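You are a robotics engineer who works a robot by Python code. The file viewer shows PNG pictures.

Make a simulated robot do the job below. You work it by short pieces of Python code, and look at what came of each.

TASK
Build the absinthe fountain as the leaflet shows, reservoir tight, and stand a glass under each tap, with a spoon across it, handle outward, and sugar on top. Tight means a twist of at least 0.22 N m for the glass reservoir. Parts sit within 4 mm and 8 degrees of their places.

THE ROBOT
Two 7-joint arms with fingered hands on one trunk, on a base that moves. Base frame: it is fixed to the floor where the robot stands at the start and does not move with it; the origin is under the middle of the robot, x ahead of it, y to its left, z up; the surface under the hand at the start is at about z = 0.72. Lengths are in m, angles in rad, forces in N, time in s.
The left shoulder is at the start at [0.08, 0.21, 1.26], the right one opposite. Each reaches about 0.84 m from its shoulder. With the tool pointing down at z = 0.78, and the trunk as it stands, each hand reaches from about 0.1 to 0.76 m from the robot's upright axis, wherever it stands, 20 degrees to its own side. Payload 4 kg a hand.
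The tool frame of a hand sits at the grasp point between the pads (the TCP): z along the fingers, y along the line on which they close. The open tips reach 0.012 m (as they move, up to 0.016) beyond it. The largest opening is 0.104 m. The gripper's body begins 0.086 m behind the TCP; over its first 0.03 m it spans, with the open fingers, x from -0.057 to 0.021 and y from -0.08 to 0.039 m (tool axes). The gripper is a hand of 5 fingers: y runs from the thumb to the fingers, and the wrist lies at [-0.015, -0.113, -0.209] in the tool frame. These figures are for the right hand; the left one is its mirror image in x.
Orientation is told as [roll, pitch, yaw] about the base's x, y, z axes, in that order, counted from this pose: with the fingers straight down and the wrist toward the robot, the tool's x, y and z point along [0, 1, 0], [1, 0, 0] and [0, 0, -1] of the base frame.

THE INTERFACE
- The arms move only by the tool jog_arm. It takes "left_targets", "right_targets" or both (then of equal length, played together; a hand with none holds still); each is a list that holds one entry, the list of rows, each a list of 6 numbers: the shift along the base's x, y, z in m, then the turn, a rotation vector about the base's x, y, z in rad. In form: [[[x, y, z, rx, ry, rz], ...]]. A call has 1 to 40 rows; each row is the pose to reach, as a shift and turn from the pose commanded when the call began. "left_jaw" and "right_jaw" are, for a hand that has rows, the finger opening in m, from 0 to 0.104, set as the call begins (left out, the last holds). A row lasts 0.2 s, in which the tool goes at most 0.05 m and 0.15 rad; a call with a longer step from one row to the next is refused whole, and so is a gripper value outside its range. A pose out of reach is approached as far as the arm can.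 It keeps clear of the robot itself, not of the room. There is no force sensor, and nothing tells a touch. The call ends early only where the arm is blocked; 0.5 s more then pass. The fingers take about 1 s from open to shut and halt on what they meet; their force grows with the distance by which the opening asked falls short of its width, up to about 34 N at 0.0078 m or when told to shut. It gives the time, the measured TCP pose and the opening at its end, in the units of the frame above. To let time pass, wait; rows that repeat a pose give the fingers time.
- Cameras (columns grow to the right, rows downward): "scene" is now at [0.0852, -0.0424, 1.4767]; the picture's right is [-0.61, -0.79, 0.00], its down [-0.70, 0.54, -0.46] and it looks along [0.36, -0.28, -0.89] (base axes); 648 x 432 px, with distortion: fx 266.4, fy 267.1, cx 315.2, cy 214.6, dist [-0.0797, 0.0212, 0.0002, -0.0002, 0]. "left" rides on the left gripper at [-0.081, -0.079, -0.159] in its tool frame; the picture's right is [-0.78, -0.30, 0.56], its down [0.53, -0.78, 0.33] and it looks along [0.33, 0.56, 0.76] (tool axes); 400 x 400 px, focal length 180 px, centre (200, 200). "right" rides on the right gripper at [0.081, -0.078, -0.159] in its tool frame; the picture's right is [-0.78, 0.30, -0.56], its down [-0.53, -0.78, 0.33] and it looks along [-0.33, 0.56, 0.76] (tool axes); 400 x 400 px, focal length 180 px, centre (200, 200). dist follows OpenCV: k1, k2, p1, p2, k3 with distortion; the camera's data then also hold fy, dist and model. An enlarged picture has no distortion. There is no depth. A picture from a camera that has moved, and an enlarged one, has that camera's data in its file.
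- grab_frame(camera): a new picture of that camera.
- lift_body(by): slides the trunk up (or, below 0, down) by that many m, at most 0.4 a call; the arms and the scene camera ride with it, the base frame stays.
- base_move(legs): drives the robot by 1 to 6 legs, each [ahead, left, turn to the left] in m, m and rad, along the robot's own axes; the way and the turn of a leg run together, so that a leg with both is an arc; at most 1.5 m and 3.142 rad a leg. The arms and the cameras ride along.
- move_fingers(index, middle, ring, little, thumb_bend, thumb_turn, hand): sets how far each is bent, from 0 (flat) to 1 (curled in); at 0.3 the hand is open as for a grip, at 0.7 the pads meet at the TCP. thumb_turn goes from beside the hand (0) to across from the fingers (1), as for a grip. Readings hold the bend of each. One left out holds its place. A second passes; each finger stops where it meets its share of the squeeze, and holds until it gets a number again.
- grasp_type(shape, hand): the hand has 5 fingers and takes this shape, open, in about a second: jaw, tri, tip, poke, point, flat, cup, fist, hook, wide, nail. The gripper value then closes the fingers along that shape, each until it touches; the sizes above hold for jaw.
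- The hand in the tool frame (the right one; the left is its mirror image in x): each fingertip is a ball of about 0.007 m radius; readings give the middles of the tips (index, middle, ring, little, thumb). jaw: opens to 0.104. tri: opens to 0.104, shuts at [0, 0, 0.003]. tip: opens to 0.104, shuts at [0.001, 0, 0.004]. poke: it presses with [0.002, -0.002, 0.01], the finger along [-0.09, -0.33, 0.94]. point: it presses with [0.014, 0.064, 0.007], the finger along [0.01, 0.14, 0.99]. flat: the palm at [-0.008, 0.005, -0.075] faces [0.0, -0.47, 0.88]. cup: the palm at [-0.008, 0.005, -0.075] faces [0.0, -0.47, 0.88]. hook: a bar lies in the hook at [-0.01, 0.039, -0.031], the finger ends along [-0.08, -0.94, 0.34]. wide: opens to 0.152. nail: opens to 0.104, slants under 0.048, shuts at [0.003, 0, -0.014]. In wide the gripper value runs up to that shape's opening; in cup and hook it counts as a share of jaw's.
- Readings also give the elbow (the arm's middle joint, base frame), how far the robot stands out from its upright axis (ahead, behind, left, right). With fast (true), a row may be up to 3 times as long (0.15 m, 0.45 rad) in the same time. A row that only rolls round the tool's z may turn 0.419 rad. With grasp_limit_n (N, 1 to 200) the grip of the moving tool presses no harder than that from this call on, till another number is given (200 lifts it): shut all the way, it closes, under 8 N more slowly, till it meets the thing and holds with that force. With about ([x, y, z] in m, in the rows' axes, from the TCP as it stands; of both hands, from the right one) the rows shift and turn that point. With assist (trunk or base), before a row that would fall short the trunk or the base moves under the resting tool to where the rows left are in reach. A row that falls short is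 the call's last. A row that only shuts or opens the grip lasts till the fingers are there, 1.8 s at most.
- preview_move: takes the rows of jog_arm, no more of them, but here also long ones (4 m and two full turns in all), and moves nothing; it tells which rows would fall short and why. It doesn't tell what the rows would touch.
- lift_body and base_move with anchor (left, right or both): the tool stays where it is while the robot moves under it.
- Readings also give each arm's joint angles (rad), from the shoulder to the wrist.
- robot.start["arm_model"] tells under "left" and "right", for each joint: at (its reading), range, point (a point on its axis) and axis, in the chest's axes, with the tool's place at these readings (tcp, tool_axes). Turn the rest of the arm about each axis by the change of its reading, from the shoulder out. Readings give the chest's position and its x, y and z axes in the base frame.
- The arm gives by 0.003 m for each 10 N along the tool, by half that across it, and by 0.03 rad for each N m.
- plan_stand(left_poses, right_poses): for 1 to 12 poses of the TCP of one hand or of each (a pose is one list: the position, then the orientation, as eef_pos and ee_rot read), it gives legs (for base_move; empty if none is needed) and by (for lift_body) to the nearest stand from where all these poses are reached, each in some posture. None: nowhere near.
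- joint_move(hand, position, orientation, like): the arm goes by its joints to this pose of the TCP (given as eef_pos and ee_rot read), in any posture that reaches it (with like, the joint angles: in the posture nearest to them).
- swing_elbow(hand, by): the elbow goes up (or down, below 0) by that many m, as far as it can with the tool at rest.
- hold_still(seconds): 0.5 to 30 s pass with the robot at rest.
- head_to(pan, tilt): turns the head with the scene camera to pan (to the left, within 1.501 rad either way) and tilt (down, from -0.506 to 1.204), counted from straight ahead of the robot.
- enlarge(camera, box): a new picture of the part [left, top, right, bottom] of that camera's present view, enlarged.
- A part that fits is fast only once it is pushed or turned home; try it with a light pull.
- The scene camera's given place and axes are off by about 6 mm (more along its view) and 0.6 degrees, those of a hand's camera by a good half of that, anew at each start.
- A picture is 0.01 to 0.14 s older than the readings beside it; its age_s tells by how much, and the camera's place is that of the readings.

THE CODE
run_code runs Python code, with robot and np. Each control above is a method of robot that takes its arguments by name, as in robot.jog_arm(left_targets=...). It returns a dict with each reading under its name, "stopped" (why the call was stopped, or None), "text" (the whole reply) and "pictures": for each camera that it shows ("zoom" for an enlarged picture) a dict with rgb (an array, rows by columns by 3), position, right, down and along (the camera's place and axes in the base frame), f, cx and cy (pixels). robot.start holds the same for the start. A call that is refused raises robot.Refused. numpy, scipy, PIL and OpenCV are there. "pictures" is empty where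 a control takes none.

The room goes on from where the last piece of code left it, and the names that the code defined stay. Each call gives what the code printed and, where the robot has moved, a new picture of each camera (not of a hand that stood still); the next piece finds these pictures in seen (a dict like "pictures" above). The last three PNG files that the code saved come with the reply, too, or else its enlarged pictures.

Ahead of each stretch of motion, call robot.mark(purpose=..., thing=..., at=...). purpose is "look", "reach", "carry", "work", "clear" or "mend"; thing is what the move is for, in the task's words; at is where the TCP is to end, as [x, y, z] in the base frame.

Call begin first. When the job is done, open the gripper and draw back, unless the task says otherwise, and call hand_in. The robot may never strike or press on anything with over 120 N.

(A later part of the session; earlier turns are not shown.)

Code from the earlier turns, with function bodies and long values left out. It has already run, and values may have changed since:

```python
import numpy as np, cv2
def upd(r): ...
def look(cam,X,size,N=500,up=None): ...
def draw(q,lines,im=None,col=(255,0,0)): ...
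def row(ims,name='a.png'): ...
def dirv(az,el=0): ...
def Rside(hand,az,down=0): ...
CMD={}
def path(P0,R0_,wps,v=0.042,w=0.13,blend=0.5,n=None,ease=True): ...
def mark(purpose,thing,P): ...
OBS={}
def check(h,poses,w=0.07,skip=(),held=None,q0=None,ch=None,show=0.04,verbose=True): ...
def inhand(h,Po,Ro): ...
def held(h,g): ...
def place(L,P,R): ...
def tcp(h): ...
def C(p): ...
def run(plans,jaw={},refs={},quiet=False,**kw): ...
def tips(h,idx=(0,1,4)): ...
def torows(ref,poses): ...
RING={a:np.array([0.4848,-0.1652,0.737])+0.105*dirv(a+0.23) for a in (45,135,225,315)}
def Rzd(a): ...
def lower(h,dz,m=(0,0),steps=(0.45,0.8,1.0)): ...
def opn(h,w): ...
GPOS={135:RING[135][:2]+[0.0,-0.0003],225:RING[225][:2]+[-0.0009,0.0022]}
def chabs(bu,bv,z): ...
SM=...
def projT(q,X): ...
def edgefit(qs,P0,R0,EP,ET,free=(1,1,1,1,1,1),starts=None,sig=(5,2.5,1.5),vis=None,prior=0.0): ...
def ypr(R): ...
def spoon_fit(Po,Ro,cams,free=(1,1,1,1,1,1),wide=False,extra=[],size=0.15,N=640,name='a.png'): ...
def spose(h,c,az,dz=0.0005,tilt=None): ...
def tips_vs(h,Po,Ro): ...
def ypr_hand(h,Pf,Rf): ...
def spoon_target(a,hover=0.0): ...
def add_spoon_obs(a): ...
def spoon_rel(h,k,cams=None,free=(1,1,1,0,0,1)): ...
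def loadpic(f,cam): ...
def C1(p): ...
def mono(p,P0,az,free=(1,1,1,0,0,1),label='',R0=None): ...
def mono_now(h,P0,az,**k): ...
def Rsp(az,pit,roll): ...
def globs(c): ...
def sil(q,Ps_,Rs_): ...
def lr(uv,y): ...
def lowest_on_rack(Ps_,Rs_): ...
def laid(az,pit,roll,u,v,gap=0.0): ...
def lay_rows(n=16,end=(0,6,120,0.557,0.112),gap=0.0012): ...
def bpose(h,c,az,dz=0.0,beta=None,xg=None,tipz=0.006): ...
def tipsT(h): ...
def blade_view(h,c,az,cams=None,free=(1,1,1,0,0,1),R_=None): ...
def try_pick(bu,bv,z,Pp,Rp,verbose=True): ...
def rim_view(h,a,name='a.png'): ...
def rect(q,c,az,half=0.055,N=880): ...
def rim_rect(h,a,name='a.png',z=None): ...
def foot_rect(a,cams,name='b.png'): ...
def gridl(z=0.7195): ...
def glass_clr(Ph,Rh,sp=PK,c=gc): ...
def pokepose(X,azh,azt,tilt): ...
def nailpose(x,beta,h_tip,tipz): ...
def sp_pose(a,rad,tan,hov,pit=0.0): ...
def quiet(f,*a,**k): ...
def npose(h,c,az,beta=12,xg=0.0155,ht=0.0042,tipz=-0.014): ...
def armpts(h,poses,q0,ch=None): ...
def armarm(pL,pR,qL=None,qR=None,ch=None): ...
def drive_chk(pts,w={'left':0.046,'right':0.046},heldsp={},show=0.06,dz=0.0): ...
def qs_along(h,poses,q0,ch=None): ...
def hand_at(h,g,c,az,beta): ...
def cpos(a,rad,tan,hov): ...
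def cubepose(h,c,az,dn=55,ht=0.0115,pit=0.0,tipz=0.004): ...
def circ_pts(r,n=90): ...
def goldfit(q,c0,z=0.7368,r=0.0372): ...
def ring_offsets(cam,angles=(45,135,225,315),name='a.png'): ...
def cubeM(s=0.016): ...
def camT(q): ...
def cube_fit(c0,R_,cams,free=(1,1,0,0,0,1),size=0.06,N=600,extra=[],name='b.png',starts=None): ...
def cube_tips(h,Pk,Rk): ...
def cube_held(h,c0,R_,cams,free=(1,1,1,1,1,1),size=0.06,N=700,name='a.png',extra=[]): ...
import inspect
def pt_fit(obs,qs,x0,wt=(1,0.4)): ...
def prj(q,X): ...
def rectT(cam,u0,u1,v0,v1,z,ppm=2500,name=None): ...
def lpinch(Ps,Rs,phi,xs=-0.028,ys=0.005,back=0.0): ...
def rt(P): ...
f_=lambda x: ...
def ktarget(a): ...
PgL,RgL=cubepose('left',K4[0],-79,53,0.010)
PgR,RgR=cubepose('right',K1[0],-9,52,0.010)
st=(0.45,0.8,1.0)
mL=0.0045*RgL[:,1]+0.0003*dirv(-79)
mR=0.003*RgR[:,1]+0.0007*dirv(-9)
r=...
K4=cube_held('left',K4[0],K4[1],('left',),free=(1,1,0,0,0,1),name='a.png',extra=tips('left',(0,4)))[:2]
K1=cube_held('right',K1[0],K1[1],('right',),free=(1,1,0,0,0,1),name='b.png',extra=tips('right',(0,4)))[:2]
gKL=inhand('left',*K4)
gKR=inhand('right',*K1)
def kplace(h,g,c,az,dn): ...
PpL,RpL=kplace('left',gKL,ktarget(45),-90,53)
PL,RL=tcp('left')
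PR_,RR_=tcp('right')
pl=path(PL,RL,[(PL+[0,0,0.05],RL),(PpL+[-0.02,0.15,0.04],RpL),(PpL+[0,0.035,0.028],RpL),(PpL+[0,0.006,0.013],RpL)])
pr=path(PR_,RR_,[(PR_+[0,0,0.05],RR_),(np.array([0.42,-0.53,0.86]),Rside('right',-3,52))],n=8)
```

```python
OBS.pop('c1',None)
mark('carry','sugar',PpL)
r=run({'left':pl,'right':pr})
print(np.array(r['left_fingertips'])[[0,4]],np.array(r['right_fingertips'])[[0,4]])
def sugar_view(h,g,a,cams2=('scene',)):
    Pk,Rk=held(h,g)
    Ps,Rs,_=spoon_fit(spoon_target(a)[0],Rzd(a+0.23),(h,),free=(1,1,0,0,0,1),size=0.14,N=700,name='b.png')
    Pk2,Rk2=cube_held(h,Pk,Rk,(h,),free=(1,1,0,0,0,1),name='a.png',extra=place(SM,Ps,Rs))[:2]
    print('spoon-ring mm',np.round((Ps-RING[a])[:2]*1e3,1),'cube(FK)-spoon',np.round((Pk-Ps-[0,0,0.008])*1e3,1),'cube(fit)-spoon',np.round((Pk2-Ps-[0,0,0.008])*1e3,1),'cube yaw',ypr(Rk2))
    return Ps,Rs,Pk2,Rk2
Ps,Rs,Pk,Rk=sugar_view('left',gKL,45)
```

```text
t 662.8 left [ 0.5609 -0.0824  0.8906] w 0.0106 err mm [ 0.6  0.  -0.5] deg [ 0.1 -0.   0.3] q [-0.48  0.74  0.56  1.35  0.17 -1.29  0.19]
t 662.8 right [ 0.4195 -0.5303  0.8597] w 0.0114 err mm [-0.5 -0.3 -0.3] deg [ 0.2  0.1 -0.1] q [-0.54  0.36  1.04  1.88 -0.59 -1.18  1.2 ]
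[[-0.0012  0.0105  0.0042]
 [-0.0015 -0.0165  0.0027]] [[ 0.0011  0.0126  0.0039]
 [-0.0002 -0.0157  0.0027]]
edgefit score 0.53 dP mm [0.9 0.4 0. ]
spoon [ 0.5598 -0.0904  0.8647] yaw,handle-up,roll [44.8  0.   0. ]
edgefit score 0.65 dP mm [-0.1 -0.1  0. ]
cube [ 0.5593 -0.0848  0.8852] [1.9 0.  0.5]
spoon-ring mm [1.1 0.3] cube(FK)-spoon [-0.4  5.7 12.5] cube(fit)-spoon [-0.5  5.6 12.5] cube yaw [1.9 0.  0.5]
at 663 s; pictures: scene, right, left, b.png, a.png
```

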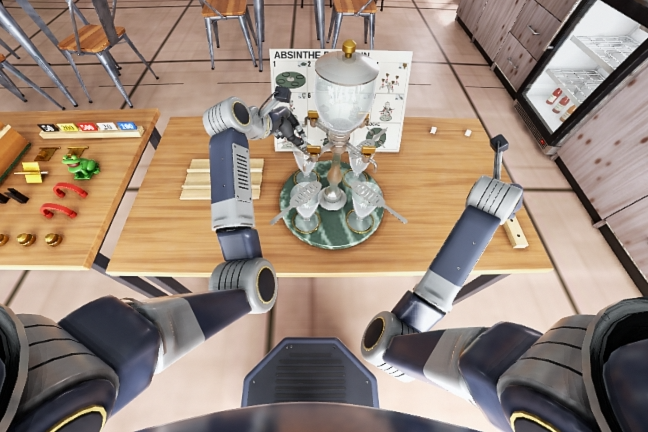

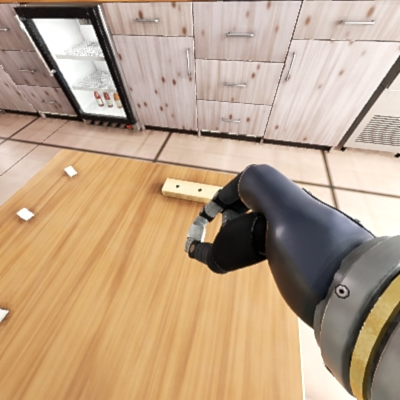

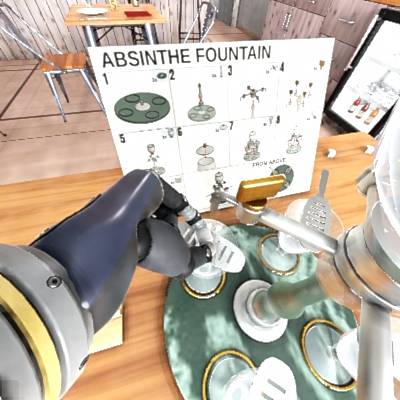

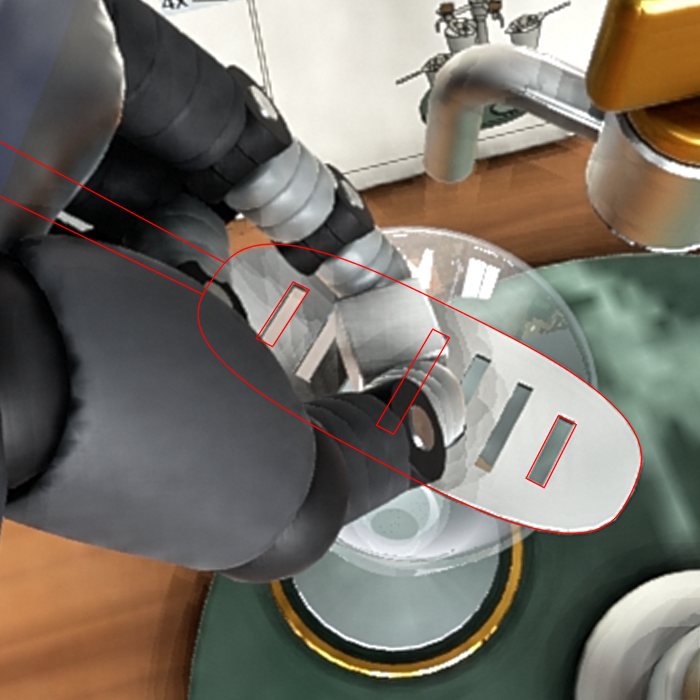

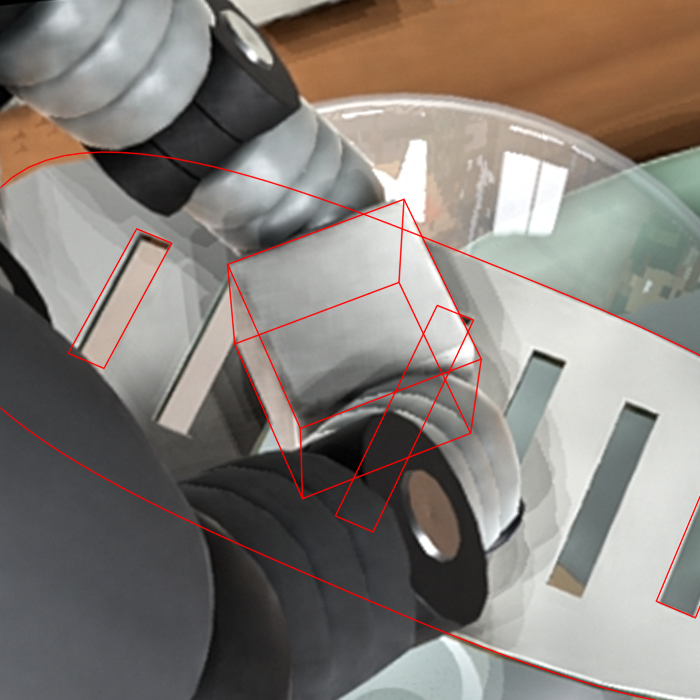

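```python
h='left'; a=45
m=np.array([-0.0001,-0.0056,0]); dz=0.011
Pc,Rc=CMD[h]
p=[(Pc+m*s1+[0,0,-dz*s2],Rc) for s1,s2 in ((0.5,0.3),(0.9,0.65),(1,0.9),(1,1))]
r=run({h:p},refs={h:CMD[h]})
Ps,Rs,Pk,Rk=sugar_view('left',gKL,45)
row([draw(look(cm,Ps+[0,0,0.008],0.09,800),place(SM,Ps,Rs)) for cm in ('scene','left')],'c.png')
```

```text
t 664.1 left [ 0.5603 -0.0868  0.8814] w 0.0106 err mm [0.1 1.3 1.3] deg [ 0.1 -0.1  0.4] q [-0.5   0.72  0.59  1.34  0.17 -1.26  0.18]
edgefit score 0.54 dP mm [1.1 0.9 0. ]
spoon [ 0.56   -0.0899  0.8647] yaw,handle-up,roll [45.4  0.   0. ]
edgefit score 0.71 dP mm [ 0.  -0.1  0. ]
cube [ 0.5588 -0.0891  0.876 ] [1.3 0.1 0.5]
spoon-ring mm [1.3 0.8] cube(FK)-spoon [-1.3  0.9  3.3] cube(fit)-spoon [-1.3  0.8  3.3] cube yaw [1.3 0.1 0.5]
at 664 s; pictures: scene, left, b.png, a.png, c.png
```

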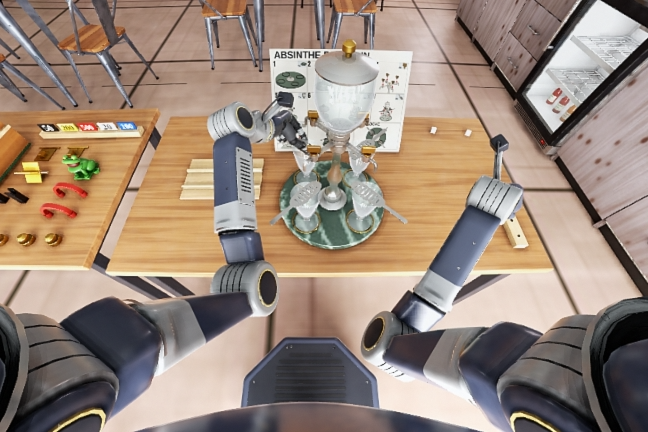

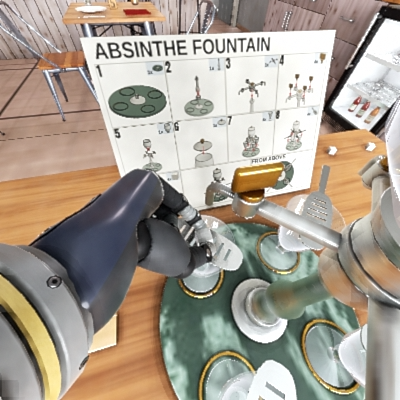

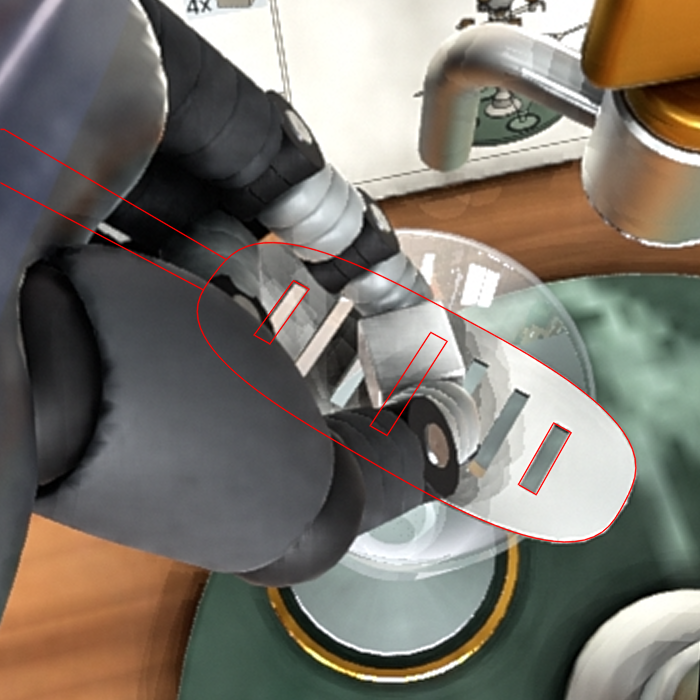

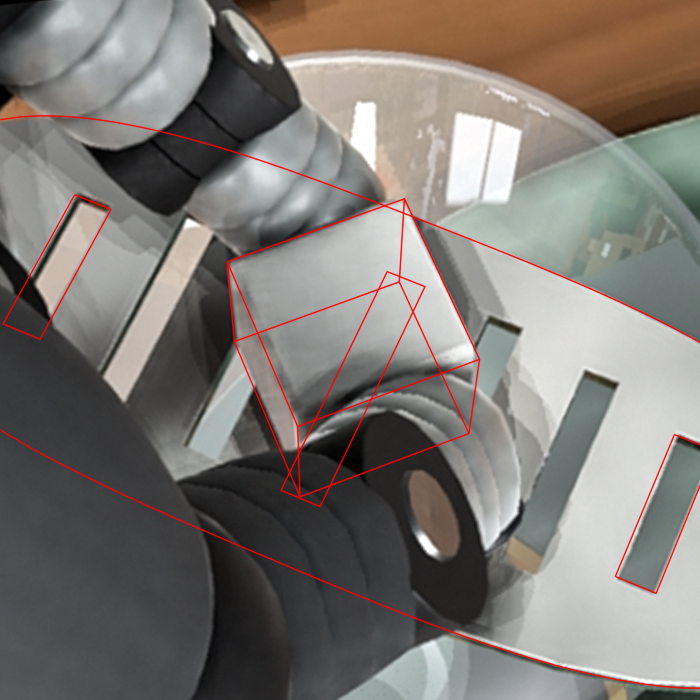

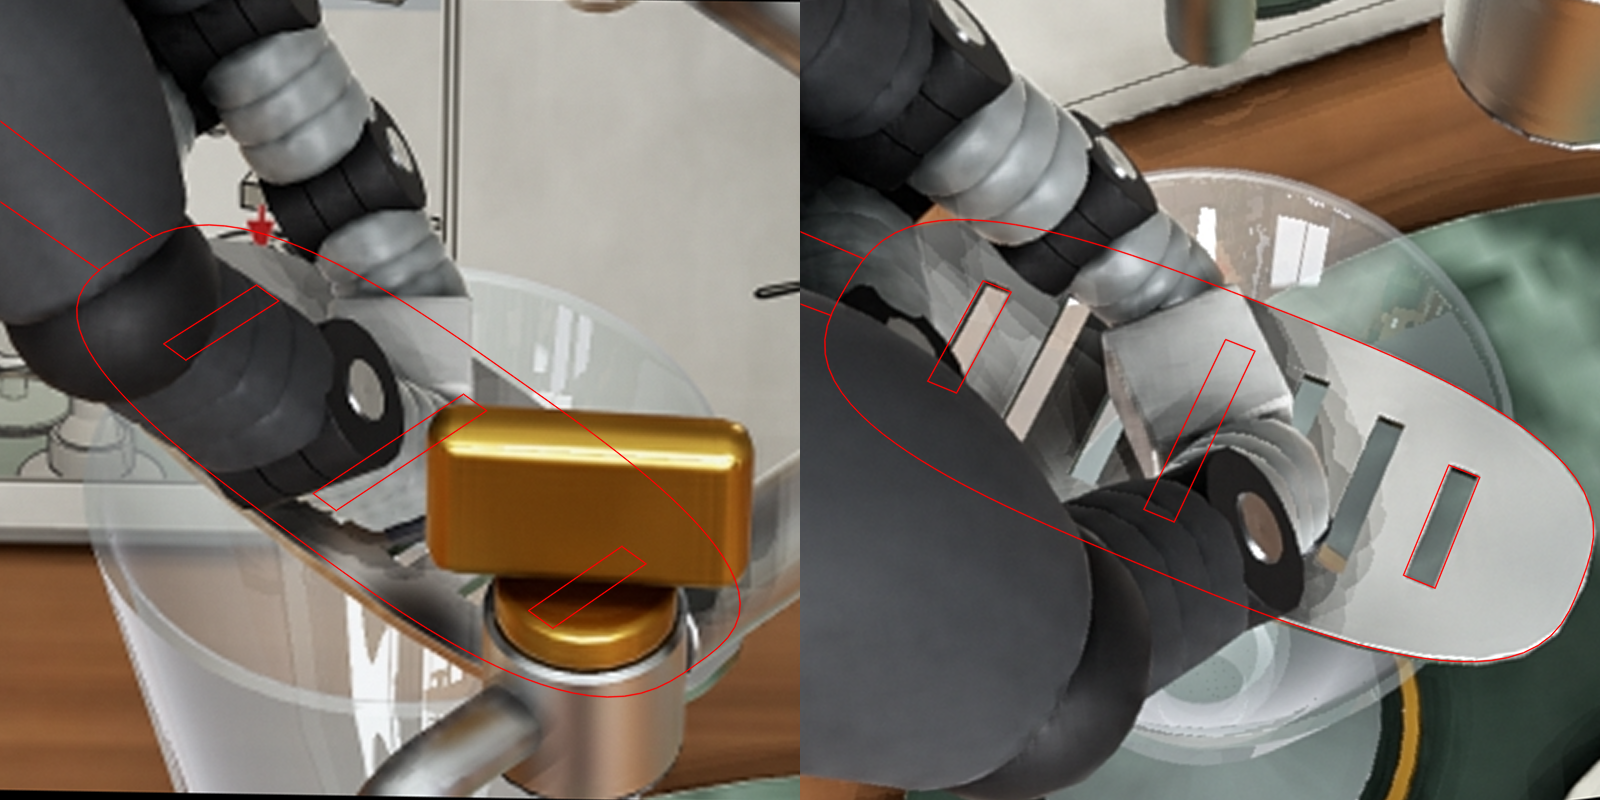

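```python
r=lower(h,0.0017,(0.0006,-0.0008),steps=(1.0,))
print(np.round((held(h,gKL)[0]-Ps-[0,0,0.008])*1e3,1))
mark('clear','sugar',CMD[h][0]+[0,0.1,0.05])
r=opn(h,0.028)
print(np.array(r['left_fingertips'])[[0,4]],tipsT(h)[[0,4]])
def sugar_check(h,a,cams=None):
    cams=cams or (h,)
    Ps,Rs,_=spoon_fit(spoon_target(a)[0],Rzd(a+0.23),cams,free=(1,1,0,0,0,1),size=0.14,N=700,name='b.png')
    Pk,Rk=cube_fit(Ps+[0,0,0.008],Rzd(0),cams,name='a.png',extra=place(SM,Ps,Rs))[:2]
    print('spoon-ring mm',np.round((Ps-RING[a])[:2]*1e3,1),'cube-spoon',np.round((Pk-Ps)[:2]*1e3,1),'cube yaw',ypr(Rk))
    return Ps,Rs,Pk,Rk
_=sugar_check(h,a)
```

```text
t 664.5 left [ 0.5599 -0.0868  0.8791] w 0.0106 err mm [-0.9  2.1  0.7] deg [ 0.1 -0.1  0.3] q [-0.5   0.72  0.59  1.33  0.17 -1.25  0.18]
[-1.7  0.9  1. ]
t 666.0 left [ 0.5599 -0.0867  0.8792] w 0.029 err mm [-0.9  2.1  0.8] deg [ 0.1 -0.1  0.3] q [-0.5   0.72  0.59  1.33  0.17 -1.25  0.18]
[[ 0.0002  0.0207  0.0043]
 [-0.0003 -0.0221  0.0026]] [[ 0.5807 -0.0881  0.8757]
 [ 0.5379 -0.0897  0.8773]]
edgefit score 0.57 dP mm [0.6 1.3 0. ]
spoon [ 0.5595 -0.0895  0.8647] yaw,handle-up,roll [45.4  0.   0. ]
edgefit score 0.93 dP mm [-2.1  0.6  0. ]
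cube [ 0.5574 -0.0889  0.8727] [1.1 0.  0. ]
spoon-ring mm [0.8 1.1] cube-spoon [-2.1  0.6] cube yaw [1.1 0.  0. ]
at 666 s; pictures: scene, left, b.png, a.png
```

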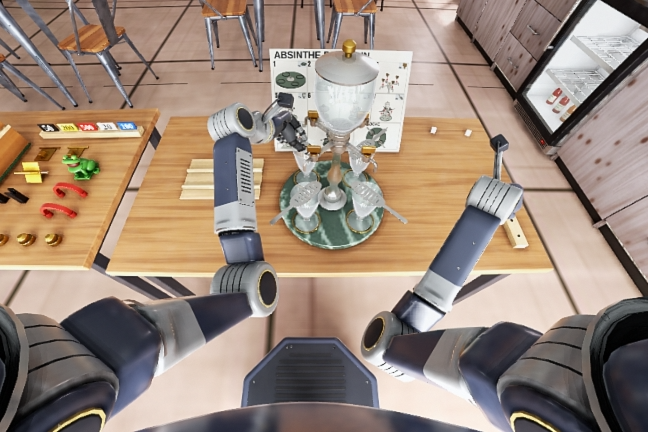

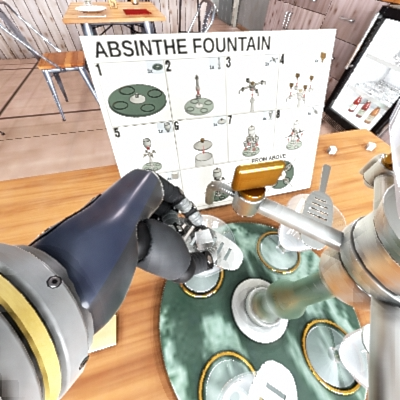

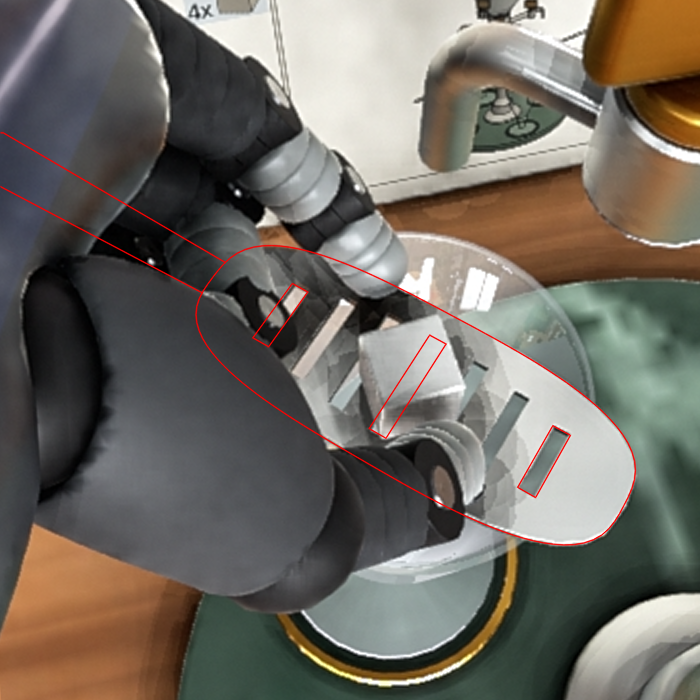

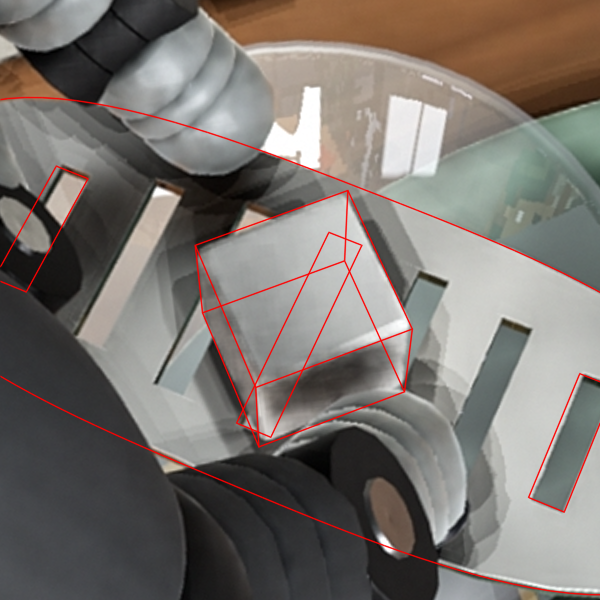

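```python
Pc,Rc=CMD['left']
OBS['K45']=('box',ktarget(45),(0.018,0.018,0.016),Rzd(0))
pl=[(Pc+[-0.0005,0.003,0.004],Rc),(Pc+[-0.001,0.012,0.015],Rc)]
PLp,RLp=np.array([0.27,0.34,0.90]),Rside('left',-50,45)
pl+=path(pl[-1][0],Rc,[(Pc+[-0.005,0.06,0.035],Rc),(Pc+[-0.08,0.2,0.04],Rc),(PLp,RLp)])
qL=check('left',pl,0.03,show=0.035)
print(robot.preview_move(left_targets=[torows(CMD['left'],pl)])['text'].splitlines()[0],len(pl))
PpR,RpR=kplace('right',gKR,ktarget(135),0,52)
PR_,RR_=tcp('right')
for um,dnm,azm in ((0.34,52,0),(0.345,40,0),(0.345,40,15),(0.35,35,25)):
    Rm=Rside('right',azm,dnm)
    pr=path(PR_,RR_,[(np.array([um+0.02,-0.40,0.905]),Rm),(np.array([um,-0.22,0.91]),Rm),(PpR+[-0.05,-0.015,0.032],RpR),(PpR+[-0.006,0,0.013],RpR)])
    print('--',um,dnm,azm); check('right',pr,0.02,show=0.035)
    print(robot.preview_move(right_targets=[torows(tcp('right'),pr)])['text'][:400])
```

```text
left 17 rows; ik err 0.000 max dq 0.15 marg 0.03 | end q=[ 0.46  0.4   1.04  1.93  0.7  -1.97 -0.16] ep=0.000 er=0.00 marg=0.03 elbow=[0.11 0.14 0.87] wrist=[0.08 0.39 1.04]
   near: ['K45/hand 2mm r0 s16', 'Sb45/hand 6mm r0 s16', 'G45/hand 7mm r0 s16', 'Sh45/hand 21mm r0 s1', 'res/hand 22mm r0 s28', 'arm45/hand 30mm r0 s20', 'spout45/hand 34mm r0 s20']
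every row is in reach 17
-- 0.34 52 0
right 14 rows; ik err 0.000 max dq 0.15 marg 0.08 | end q=[-1.28  0.69  0.55  1.4  -1.3  -1.82  2.15] ep=0.000 er=0.00 marg=0.19 elbow=[ 0.05 -0.14  0.91] wrist=[0.26 0.02 1.05]
   near: ['Sb135/hand 16mm r13 s16', 'G135/hand 17mm r13 s16', 'Sh135/hand 25mm r12 s16', 'Sh225/hand 29mm r6 s16', 'arm135/hand 32mm r13 s20', 'spout135/hand 35mm r13 s18']
right hand would fall short: row 13, 14 (row 13: the arm would meet the other arm; short by 0.022 m and 0.0 rad; the last pose is in reach with the trunk moved by -0.05 m; with assist the robot looks for a place from which the rows are in reach)
right fingertips at the last pose, as now bent (base frame): [[0.327, -0.261, 0.889], [0.291, -0.229, 0.933], [0.275, -0.22, 0.928], [0.265, -0.213, 0.925
-- 0.345 40 0
right 14 rows; ik err 0.000 max dq 0.24 marg 0.07 | end q=[-1.23  0.67  0.47  1.4  -1.26 -1.85  2.16] ep=0.000 er=0.00 marg=0.16 elbow=[ 0.06 -0.15  0.91] wrist=[0.26 0.02 1.05]
   near: ['Sb135/hand 16mm r13 s16', 'G135/hand 17mm r13 s16', 'Sh135/hand 25mm r12 s16', 'Sh225/hand 29mm r6 s16', 'arm135/hand 32mm r13 s20', 'spout135/hand 35mm r13 s18']
right hand would fall short: row 13, 14 (row 13: the arm would meet the other arm; short by 0.023 m and 0.017 rad; the last pose is in reach with the trunk moved by -0.05 m; with assist the robot looks for a place from which the rows are in reach)
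right fingertips at the last pose, as now bent (base frame): [[0.327, -0.261, 0.889], [0.291, -0.229, 0.933], [0.275, -0.22, 0.928], [0.265, -0.213, 0.9
-- 0.345 40 15
right 14 rows; ik err 0.000 max dq 0.23 marg 0.04 | end q=[-1.15  0.65  0.33  1.4  -1.18 -1.91  2.18] ep=0.000 er=0.00 marg=0.10 elbow=[ 0.07 -0.16  0.9 ] wrist=[0.26 0.02 1.05]
   near: ['Sb135/hand 16mm r13 s16', 'G135/hand 17mm r13 s16', 'Sh135/hand 25mm r12 s16', 'Sh225/hand 30mm r6 s16', 'arm135/hand 32mm r13 s20', 'spout135/hand 35mm r13 s18']
right hand would fall short: row 13, 14 (row 13: the arm would meet the other arm; short by 0.021 m and 0.017 rad; the last pose is in reach with the trunk moved by -0.05 m; with assist the robot looks for a place from which the rows are in reach)
right fingertips at the last pose, as now bent (base frame): [[0.327, -0.261, 0.889], [0.291, -0.229, 0.933], [0.275, -0.22, 0.928], [0.265, -0.213, 0.9
-- 0.35 35 25
right 16 rows; ik err 0.000 max dq 0.22 marg 0.04 | end q=[-1.14  0.65  0.33  1.4  -1.18 -1.91  2.18] ep=0.000 er=0.00 marg=0.10 elbow=[ 0.07 -0.16  0.9 ] wrist=[0.26 0.02 1.05]
   near: ['Sb135/hand 16mm r15 s16', 'G135/hand 17mm r15 s16', 'Sh135/hand 25mm r14 s16', 'Sh225/hand 26mm r7 s14', 'arm135/hand 32mm r15 s20', 'spout135/hand 35mm r15 s18']
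right hand would fall short: row 15, 16 (row 15: the arm would meet the other arm; short by 0.019 m and 0.017 rad; the last pose is in reach with the trunk moved by -0.05 m; with assist the robot looks for a place from which the rows are in reach)
right fingertips at the last pose, as now bent (base frame): [[0.327, -0.261, 0.889], [0.291, -0.229, 0.933], [0.275, -0.22, 0.928], [0.265, -0.213, 0.9
at 666 s; pictures: scene
```

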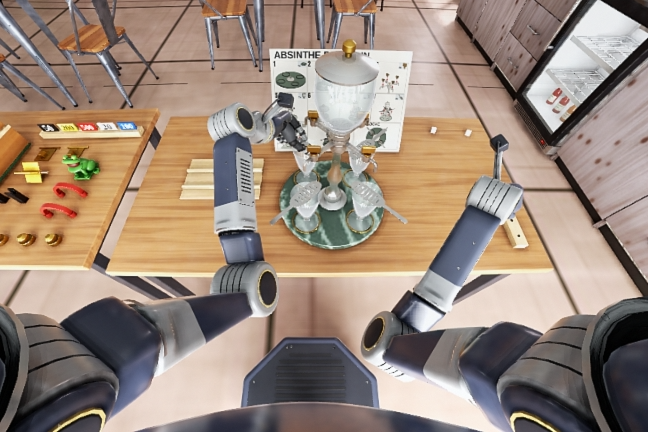

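```python
Pc,Rc=CMD['left']
pl=[(Pc+[-0.0005,0.003,0.004],Rc),(Pc+[-0.001,0.012,0.015],Rc)]
PLp,RLp=np.array([0.29,0.39,0.87]),Rside('left',-20,35)
pl+=path(pl[-1][0],Rc,[(Pc+[-0.005,0.06,0.035],Rc),(Pc+[-0.07,0.2,0.04],Rside('left',-75,50)),(PLp,RLp)])
qL=check('left',pl,0.03,show=0.035)
Rm=Rside('right',0,50)
pr=path(PR_,RR_,[(np.array([0.365,-0.40,0.905]),Rm),(np.array([0.345,-0.22,0.91]),Rm),(PpR+[-0.05,-0.015,0.032],RpR),(PpR+[-0.006,0,0.013],RpR)],v=0.038)
check('right',pr,0.02,show=0.035)
pr2=[(PR_,RR_)]*5+pr; pl2=pl+[pl[-1]]*(len(pr2)-len(pl))
print(len(pl),len(pr2),armarm(pl2,pr2))
print(robot.preview_move(left_targets=[torows(CMD['left'],pl2)],right_targets=[torows(tcp('right'),pr2)])['text'][:500])
print('at C'); check('left',[(PLp+[0.125,-0.25,0],RLp)],0.03,q0=qL,ch=chabs(0.053,-0.35,1.15),show=0.1)
```

```text
left 18 rows; ik err 0.000 max dq 0.09 marg 0.41 | end q=[-0.13 -0.1   1.34  1.96  0.86 -1.12  0.36] ep=0.000 er=0.00 marg=0.61 elbow=[-0.03  0.09  0.85] wrist=[0.08 0.35 0.98]
   near: ['K45/hand 2mm r0 s16', 'Sb45/hand 6mm r0 s16', 'G45/hand 7mm r0 s16', 'Sh45/hand 21mm r0 s1', 'res/hand 22mm r0 s28', 'arm45/hand 30mm r0 s20', 'spout45/hand 34mm r0 s20']
right 16 rows; ik err 0.000 max dq 0.13 marg 0.09 | end q=[-1.28  0.69  0.55  1.4  -1.3  -1.82  2.15] ep=0.000 er=0.00 marg=0.19 elbow=[ 0.05 -0.14  0.91] wrist=[0.26 0.02 1.05]
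   near: ['Sb135/hand 16mm r15 s16', 'G135/hand 17mm r15 s16', 'Sh135/hand 25mm r14 s16', 'Sh225/hand 29mm r7 s16', 'arm135/hand 32mm r15 s20', 'spout135/hand 35mm r15 s18']
18 21 [159, 163, 165, 173, 181, 189, 205, 229, 244, 250, 244, 230, 214, 196, 177, 159, 139, 121, 113, 117, 119]
every row is in reach
left fingertips at the last pose, as now bent (base frame): [[0.442, 0.247, 0.867], [0.389, 0.264, 0.893], [0.377, 0.272, 0.882], [0.369, 0.279, 0.876], [0.412, 0.217, 0.868]]
right fingertips at the last pose, as now bent (base frame): [[0.327, -0.261, 0.889], [0.291, -0.229, 0.933], [0.275, -0.22, 0.928], [0.265, -0.213, 0.925], [0.337, -0.236, 0.89]]
at C
left 1 rows; ik err 0.000 max dq 0.01 marg 0.60 | end q=[-0.13 -0.1   1.33  1.96  0.86 -1.12  0.37] ep=0.000 er=0.00 marg=0.60 elbow=[ 0.09 -0.15  0.85] wrist=[0.21 0.1  0.98]
   near: []
at 666 s; pictures: scene
```

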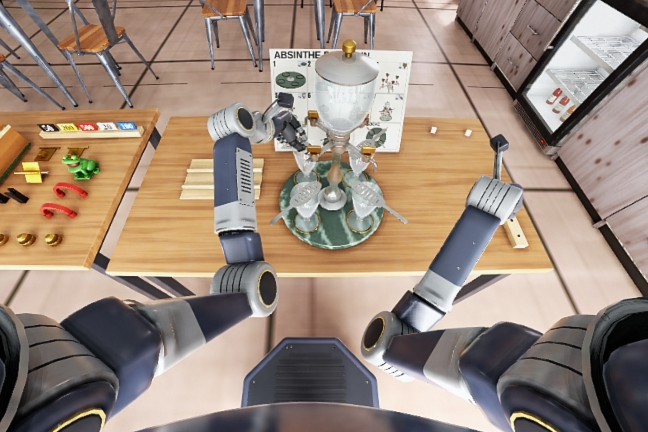

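```python
mark('carry','sugar',PpR)
r=run({'left':pl2,'right':pr2},refs={'left':CMD['left']})
print(np.array(r['right_fingertips'])[[0,4]])
h='right'; a=135
Ps,Rs,Pk,Rk=sugar_view(h,gKR,a)
```

```text
t 671.4 left [0.289  0.3924 0.8705] w 0.0291 err mm [-1.   2.4  0.5] deg [0.2 0.3 0.2] q [-0.11 -0.07  1.34  1.96  0.85 -1.15  0.35]
t 671.4 right [ 0.4023 -0.0883  0.8938] w 0.0109 err mm [0.2 2.1 1.9] deg [-0.1 -0.6  0.3] q [-1.35  0.72  0.65  1.41 -1.37 -1.77  2.14]
[[ 0.0017  0.0108  0.0041]
 [ 0.002  -0.0155  0.0033]]
edgefit score 0.45 dP mm [-2.2 -2.9  0. ]
spoon [ 0.4081 -0.0943  0.8647] yaw,handle-up,roll [136.9   0.    0. ]
edgefit score 0.68 dP mm [1.1 0.3 0. ]
cube [ 0.4056 -0.0888  0.8876] [ 0.6  0.6 -0.3]
spoon-ring mm [-2.2 -3.1] cube(FK)-spoon [-3.5  5.2 14.9] cube(fit)-spoon [-2.5  5.5 14.9] cube yaw [ 0.6  0.6 -0.3]
at 671 s; pictures: scene, right, left, b.png, a.png
```

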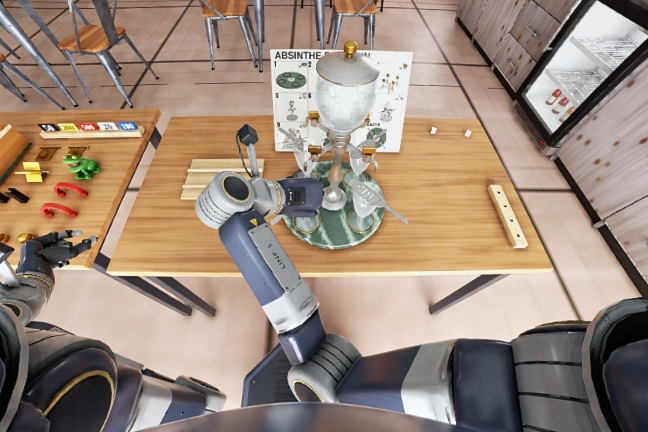

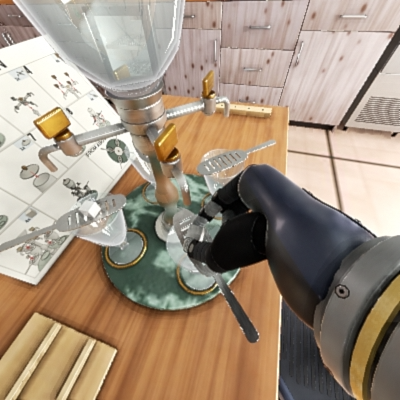

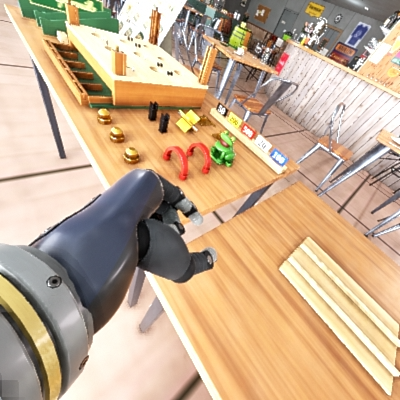

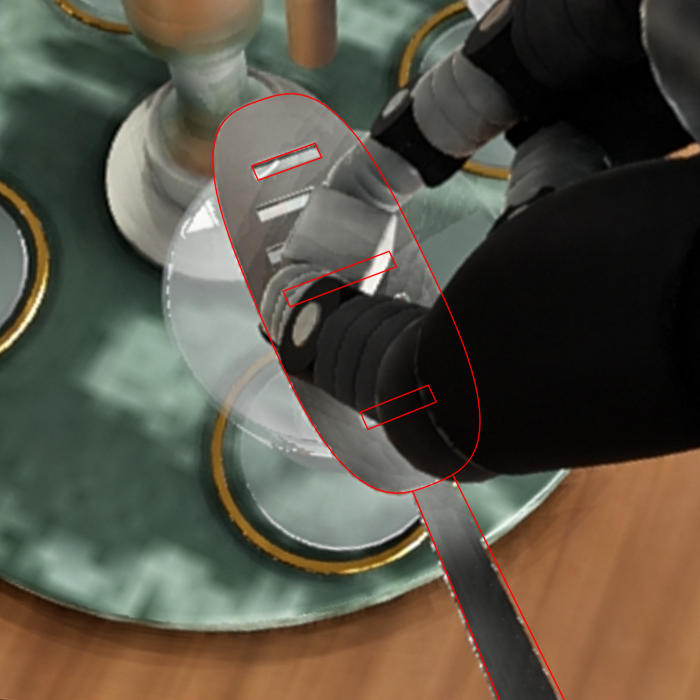

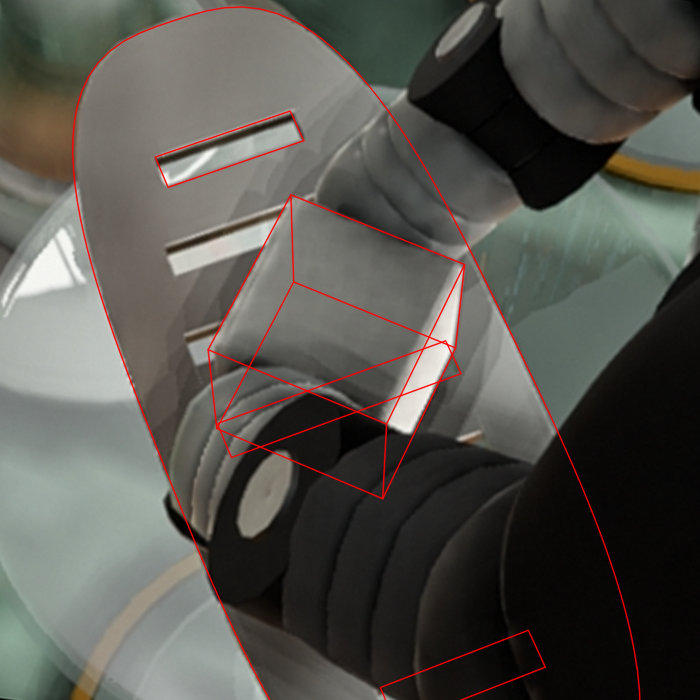

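```python
print(RING[135],GPOS[135])
_=ring_offsets('right',angles=(45,135),name='c.png')
rim_rect(h,a,'a.png')
foot_rect(a,('right','scene'),'b.png')
```

```text
[ 0.4103 -0.0913  0.737 ] [ 0.4103 -0.0916]
45 ring off u,v mm [ 1.9 -3.2] score 0.94
135 ring off u,v mm [ 0.9 -2.1] score 0.54
at 671 s; pictures: c.png, a.png, b.png
```

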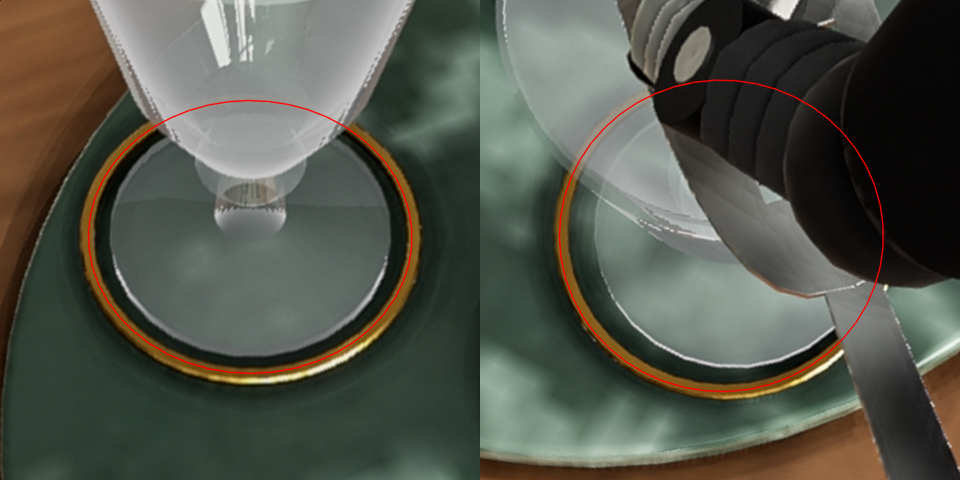

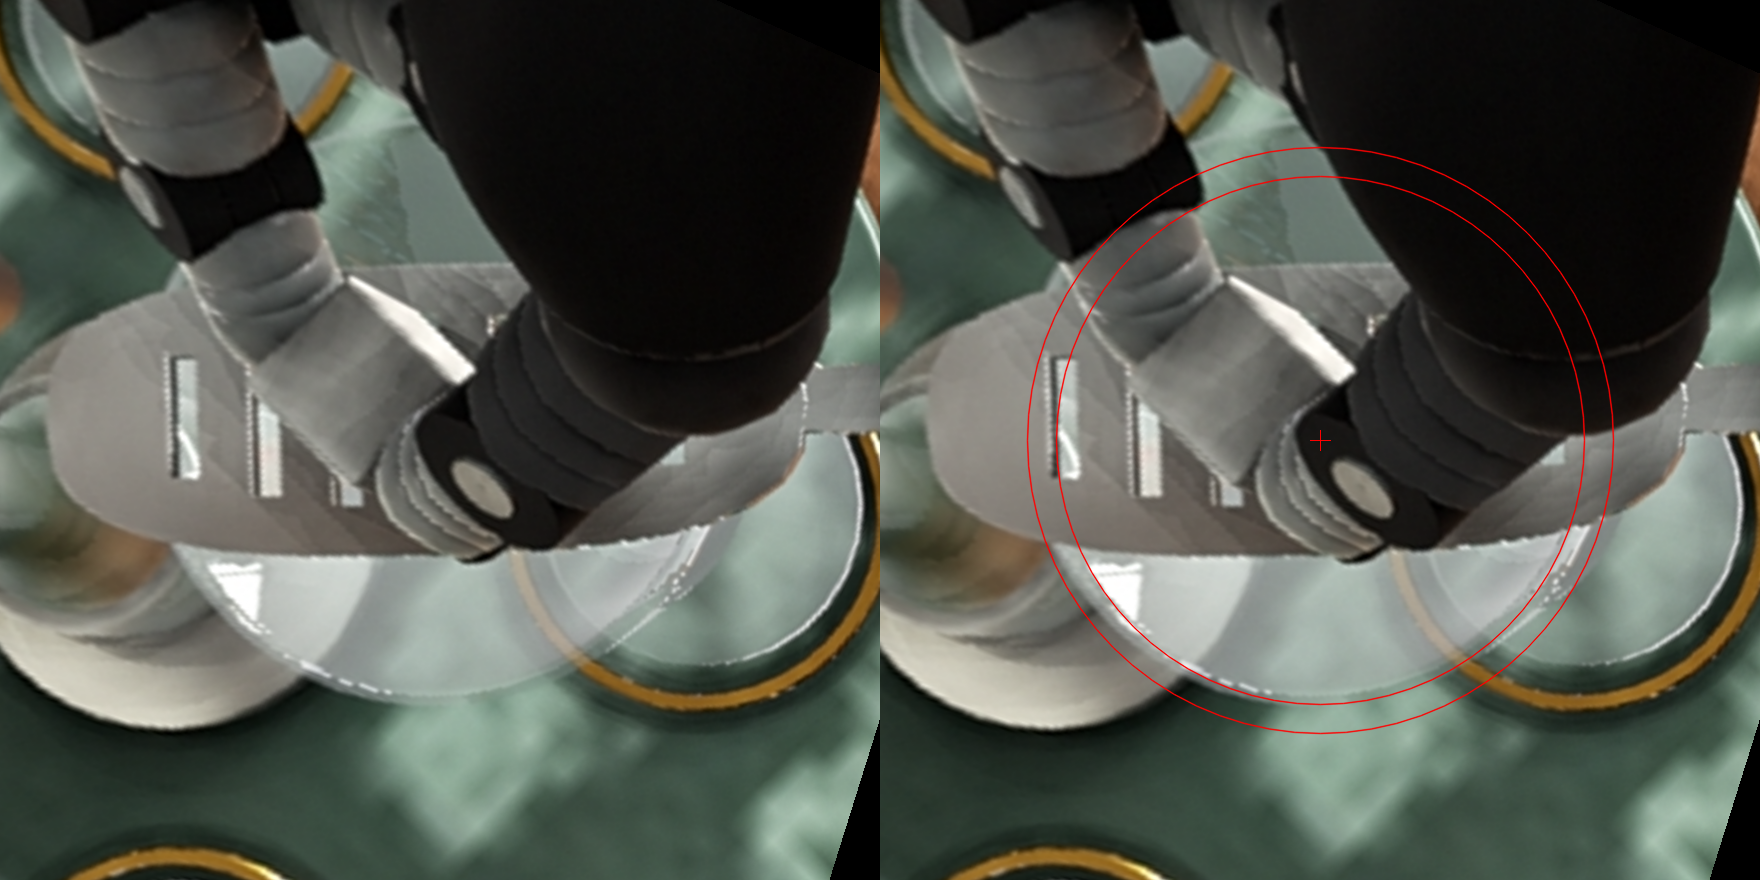

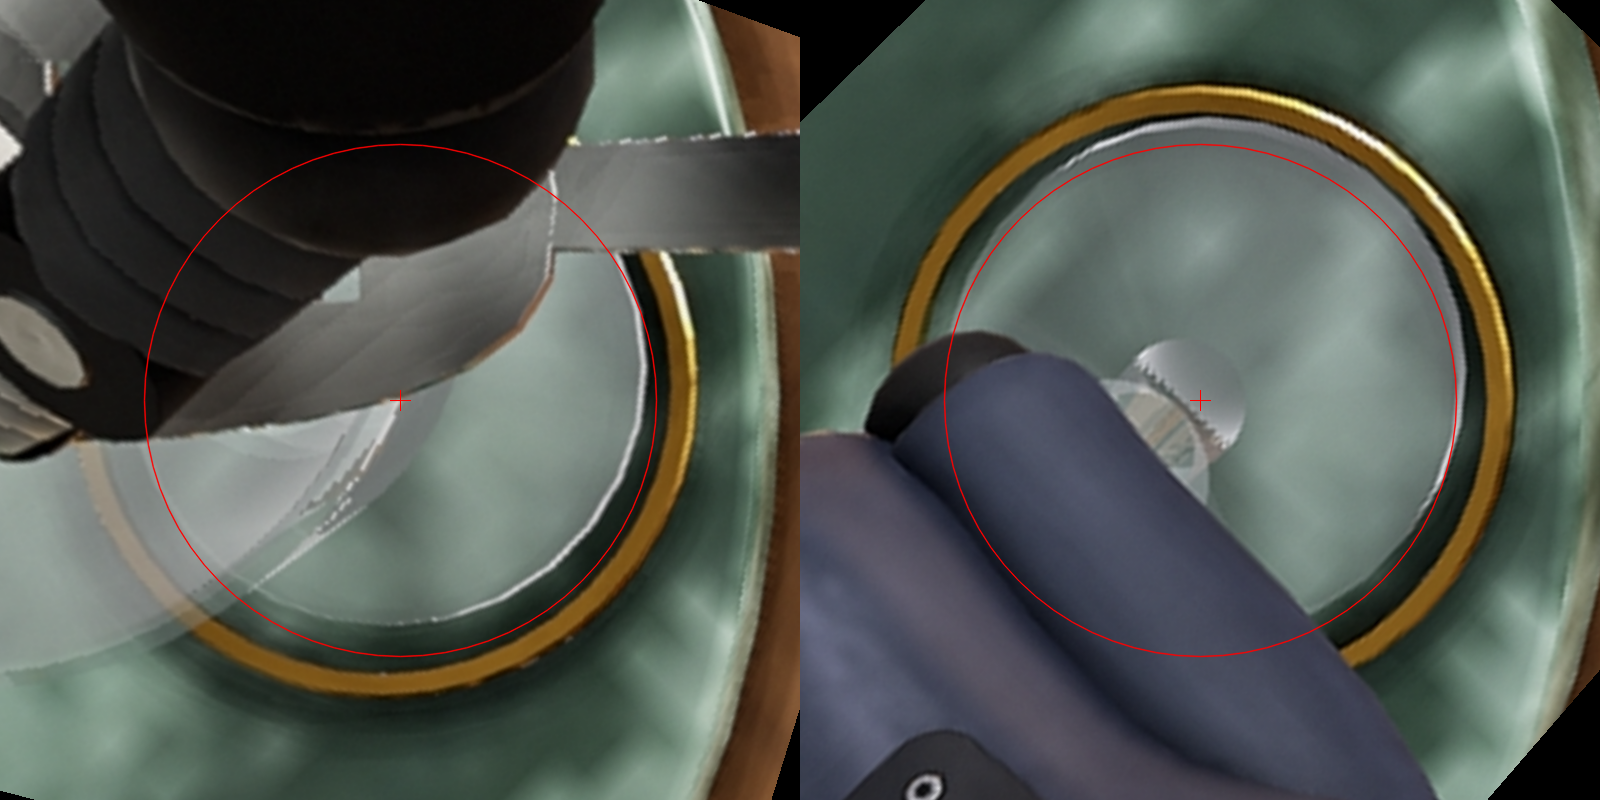

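```python
m=np.array([0.0040,-0.0049,0]); dz=0.0127
Pc,Rc=CMD[h]
p=[(Pc+m*s1+[0,0,-dz*s2],Rc) for s1,s2 in ((0.5,0.3),(0.9,0.65),(1,0.9),(1,1))]
r=run({h:p},refs={h:CMD[h]})
Ps,Rs,Pk,Rk=sugar_view(h,gKR,a)
```

```text
t 672.5 right [ 0.4063 -0.0924  0.8802] w 0.0113 err mm [0.2 2.8 1. ] deg [-0.1 -0.6  0.3] q [-1.34  0.69  0.66  1.4  -1.35 -1.74  2.16]
edgefit score 0.46 dP mm [-2.4 -2.2  0. ]
spoon [ 0.4079 -0.0936  0.8647] yaw,handle-up,roll [136.9   0.    0. ]
edgefit score 0.65 dP mm [ 0.9 -0.1  0. ]
cube [ 0.4095 -0.0935  0.874 ] [-1.7  0.6 -0.3]
spoon-ring mm [-2.4 -2.4] cube(FK)-spoon [0.7 0.3 1.3] cube(fit)-spoon [1.6 0.2 1.3] cube yaw [-1.7  0.6 -0.3]
at 673 s; pictures: scene, right, b.png, a.png
```

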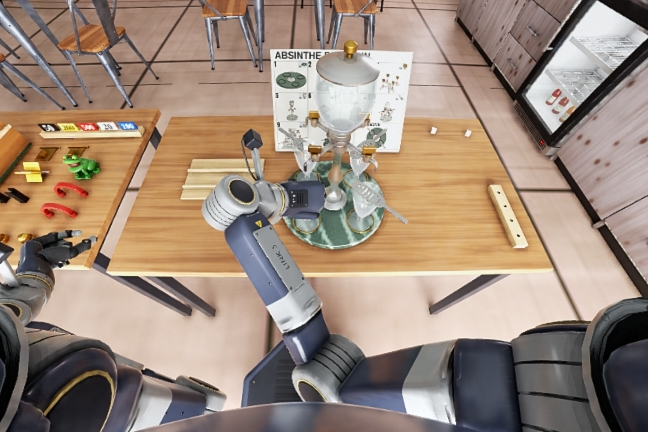

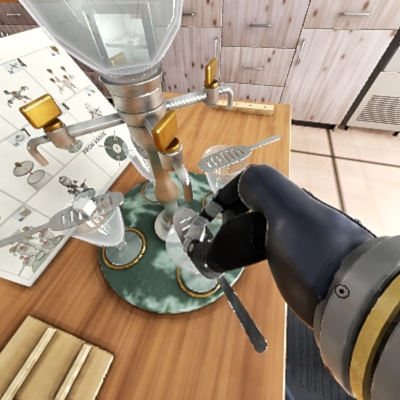

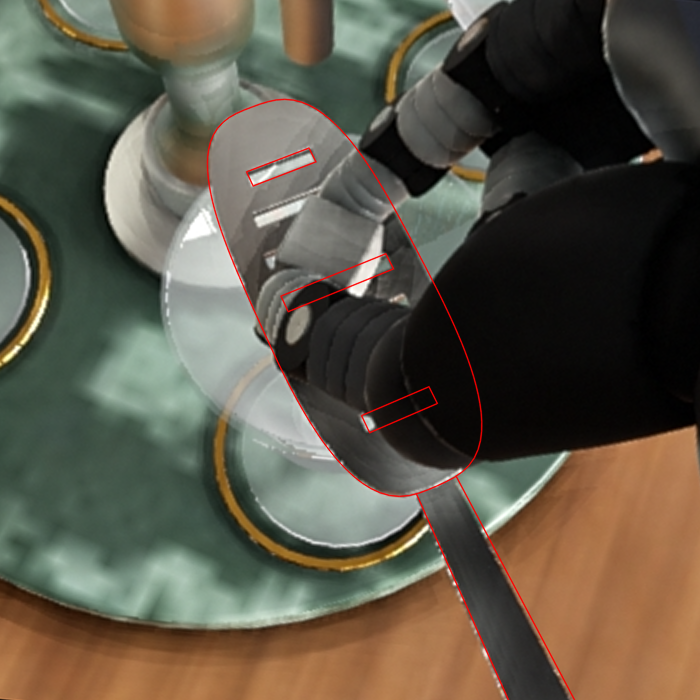

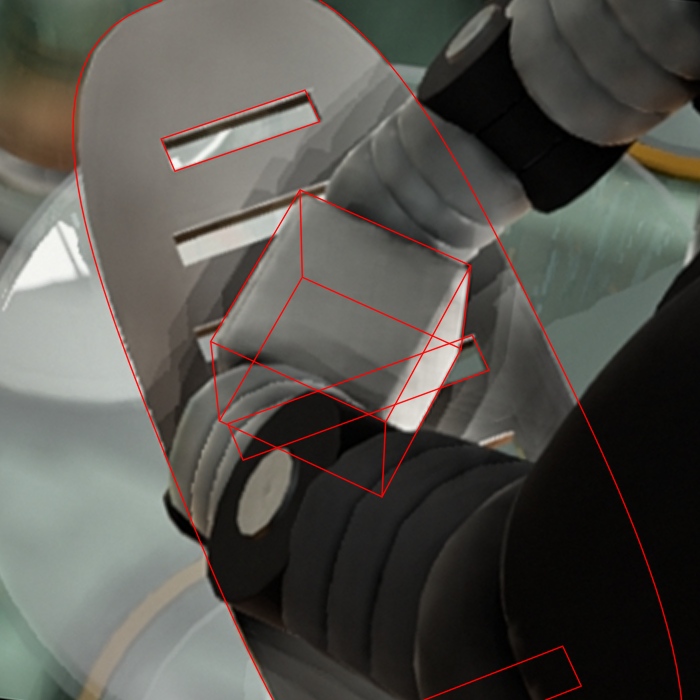

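```python
mark('clear','sugar',CMD[h][0]+[-0.06,0,0.04])
r=opn(h,0.028)
print(np.array(r['right_fingertips'])[[0,4]],tipsT(h)[[0,4]])
_=sugar_check(h,a)
```

```text
t 674.0 right [ 0.4063 -0.0924  0.8803] w 0.026 err mm [0.2 2.8 1.1] deg [-0.1 -0.5  0.2] q [-1.34  0.69  0.66  1.4  -1.35 -1.74  2.16]
[[ 0.0002  0.021   0.0036]
 [ 0.     -0.0221  0.0033]] [[ 0.4089 -0.1134  0.8777]
 [ 0.4082 -0.0703  0.8777]]
edgefit score 0.42 dP mm [-2.2 -2.   0. ]
spoon [ 0.4081 -0.0934  0.8647] yaw,handle-up,roll [136.9   0.    0. ]
edgefit score 0.96 dP mm [0.9 1.1 0. ]
cube [ 0.409  -0.0924  0.8727] [-2.9  0.   0. ]
spoon-ring mm [-2.2 -2.2] cube-spoon [0.9 1.1] cube yaw [-2.9  0.   0. ]
at 674 s; pictures: scene, right, b.png, a.png
```

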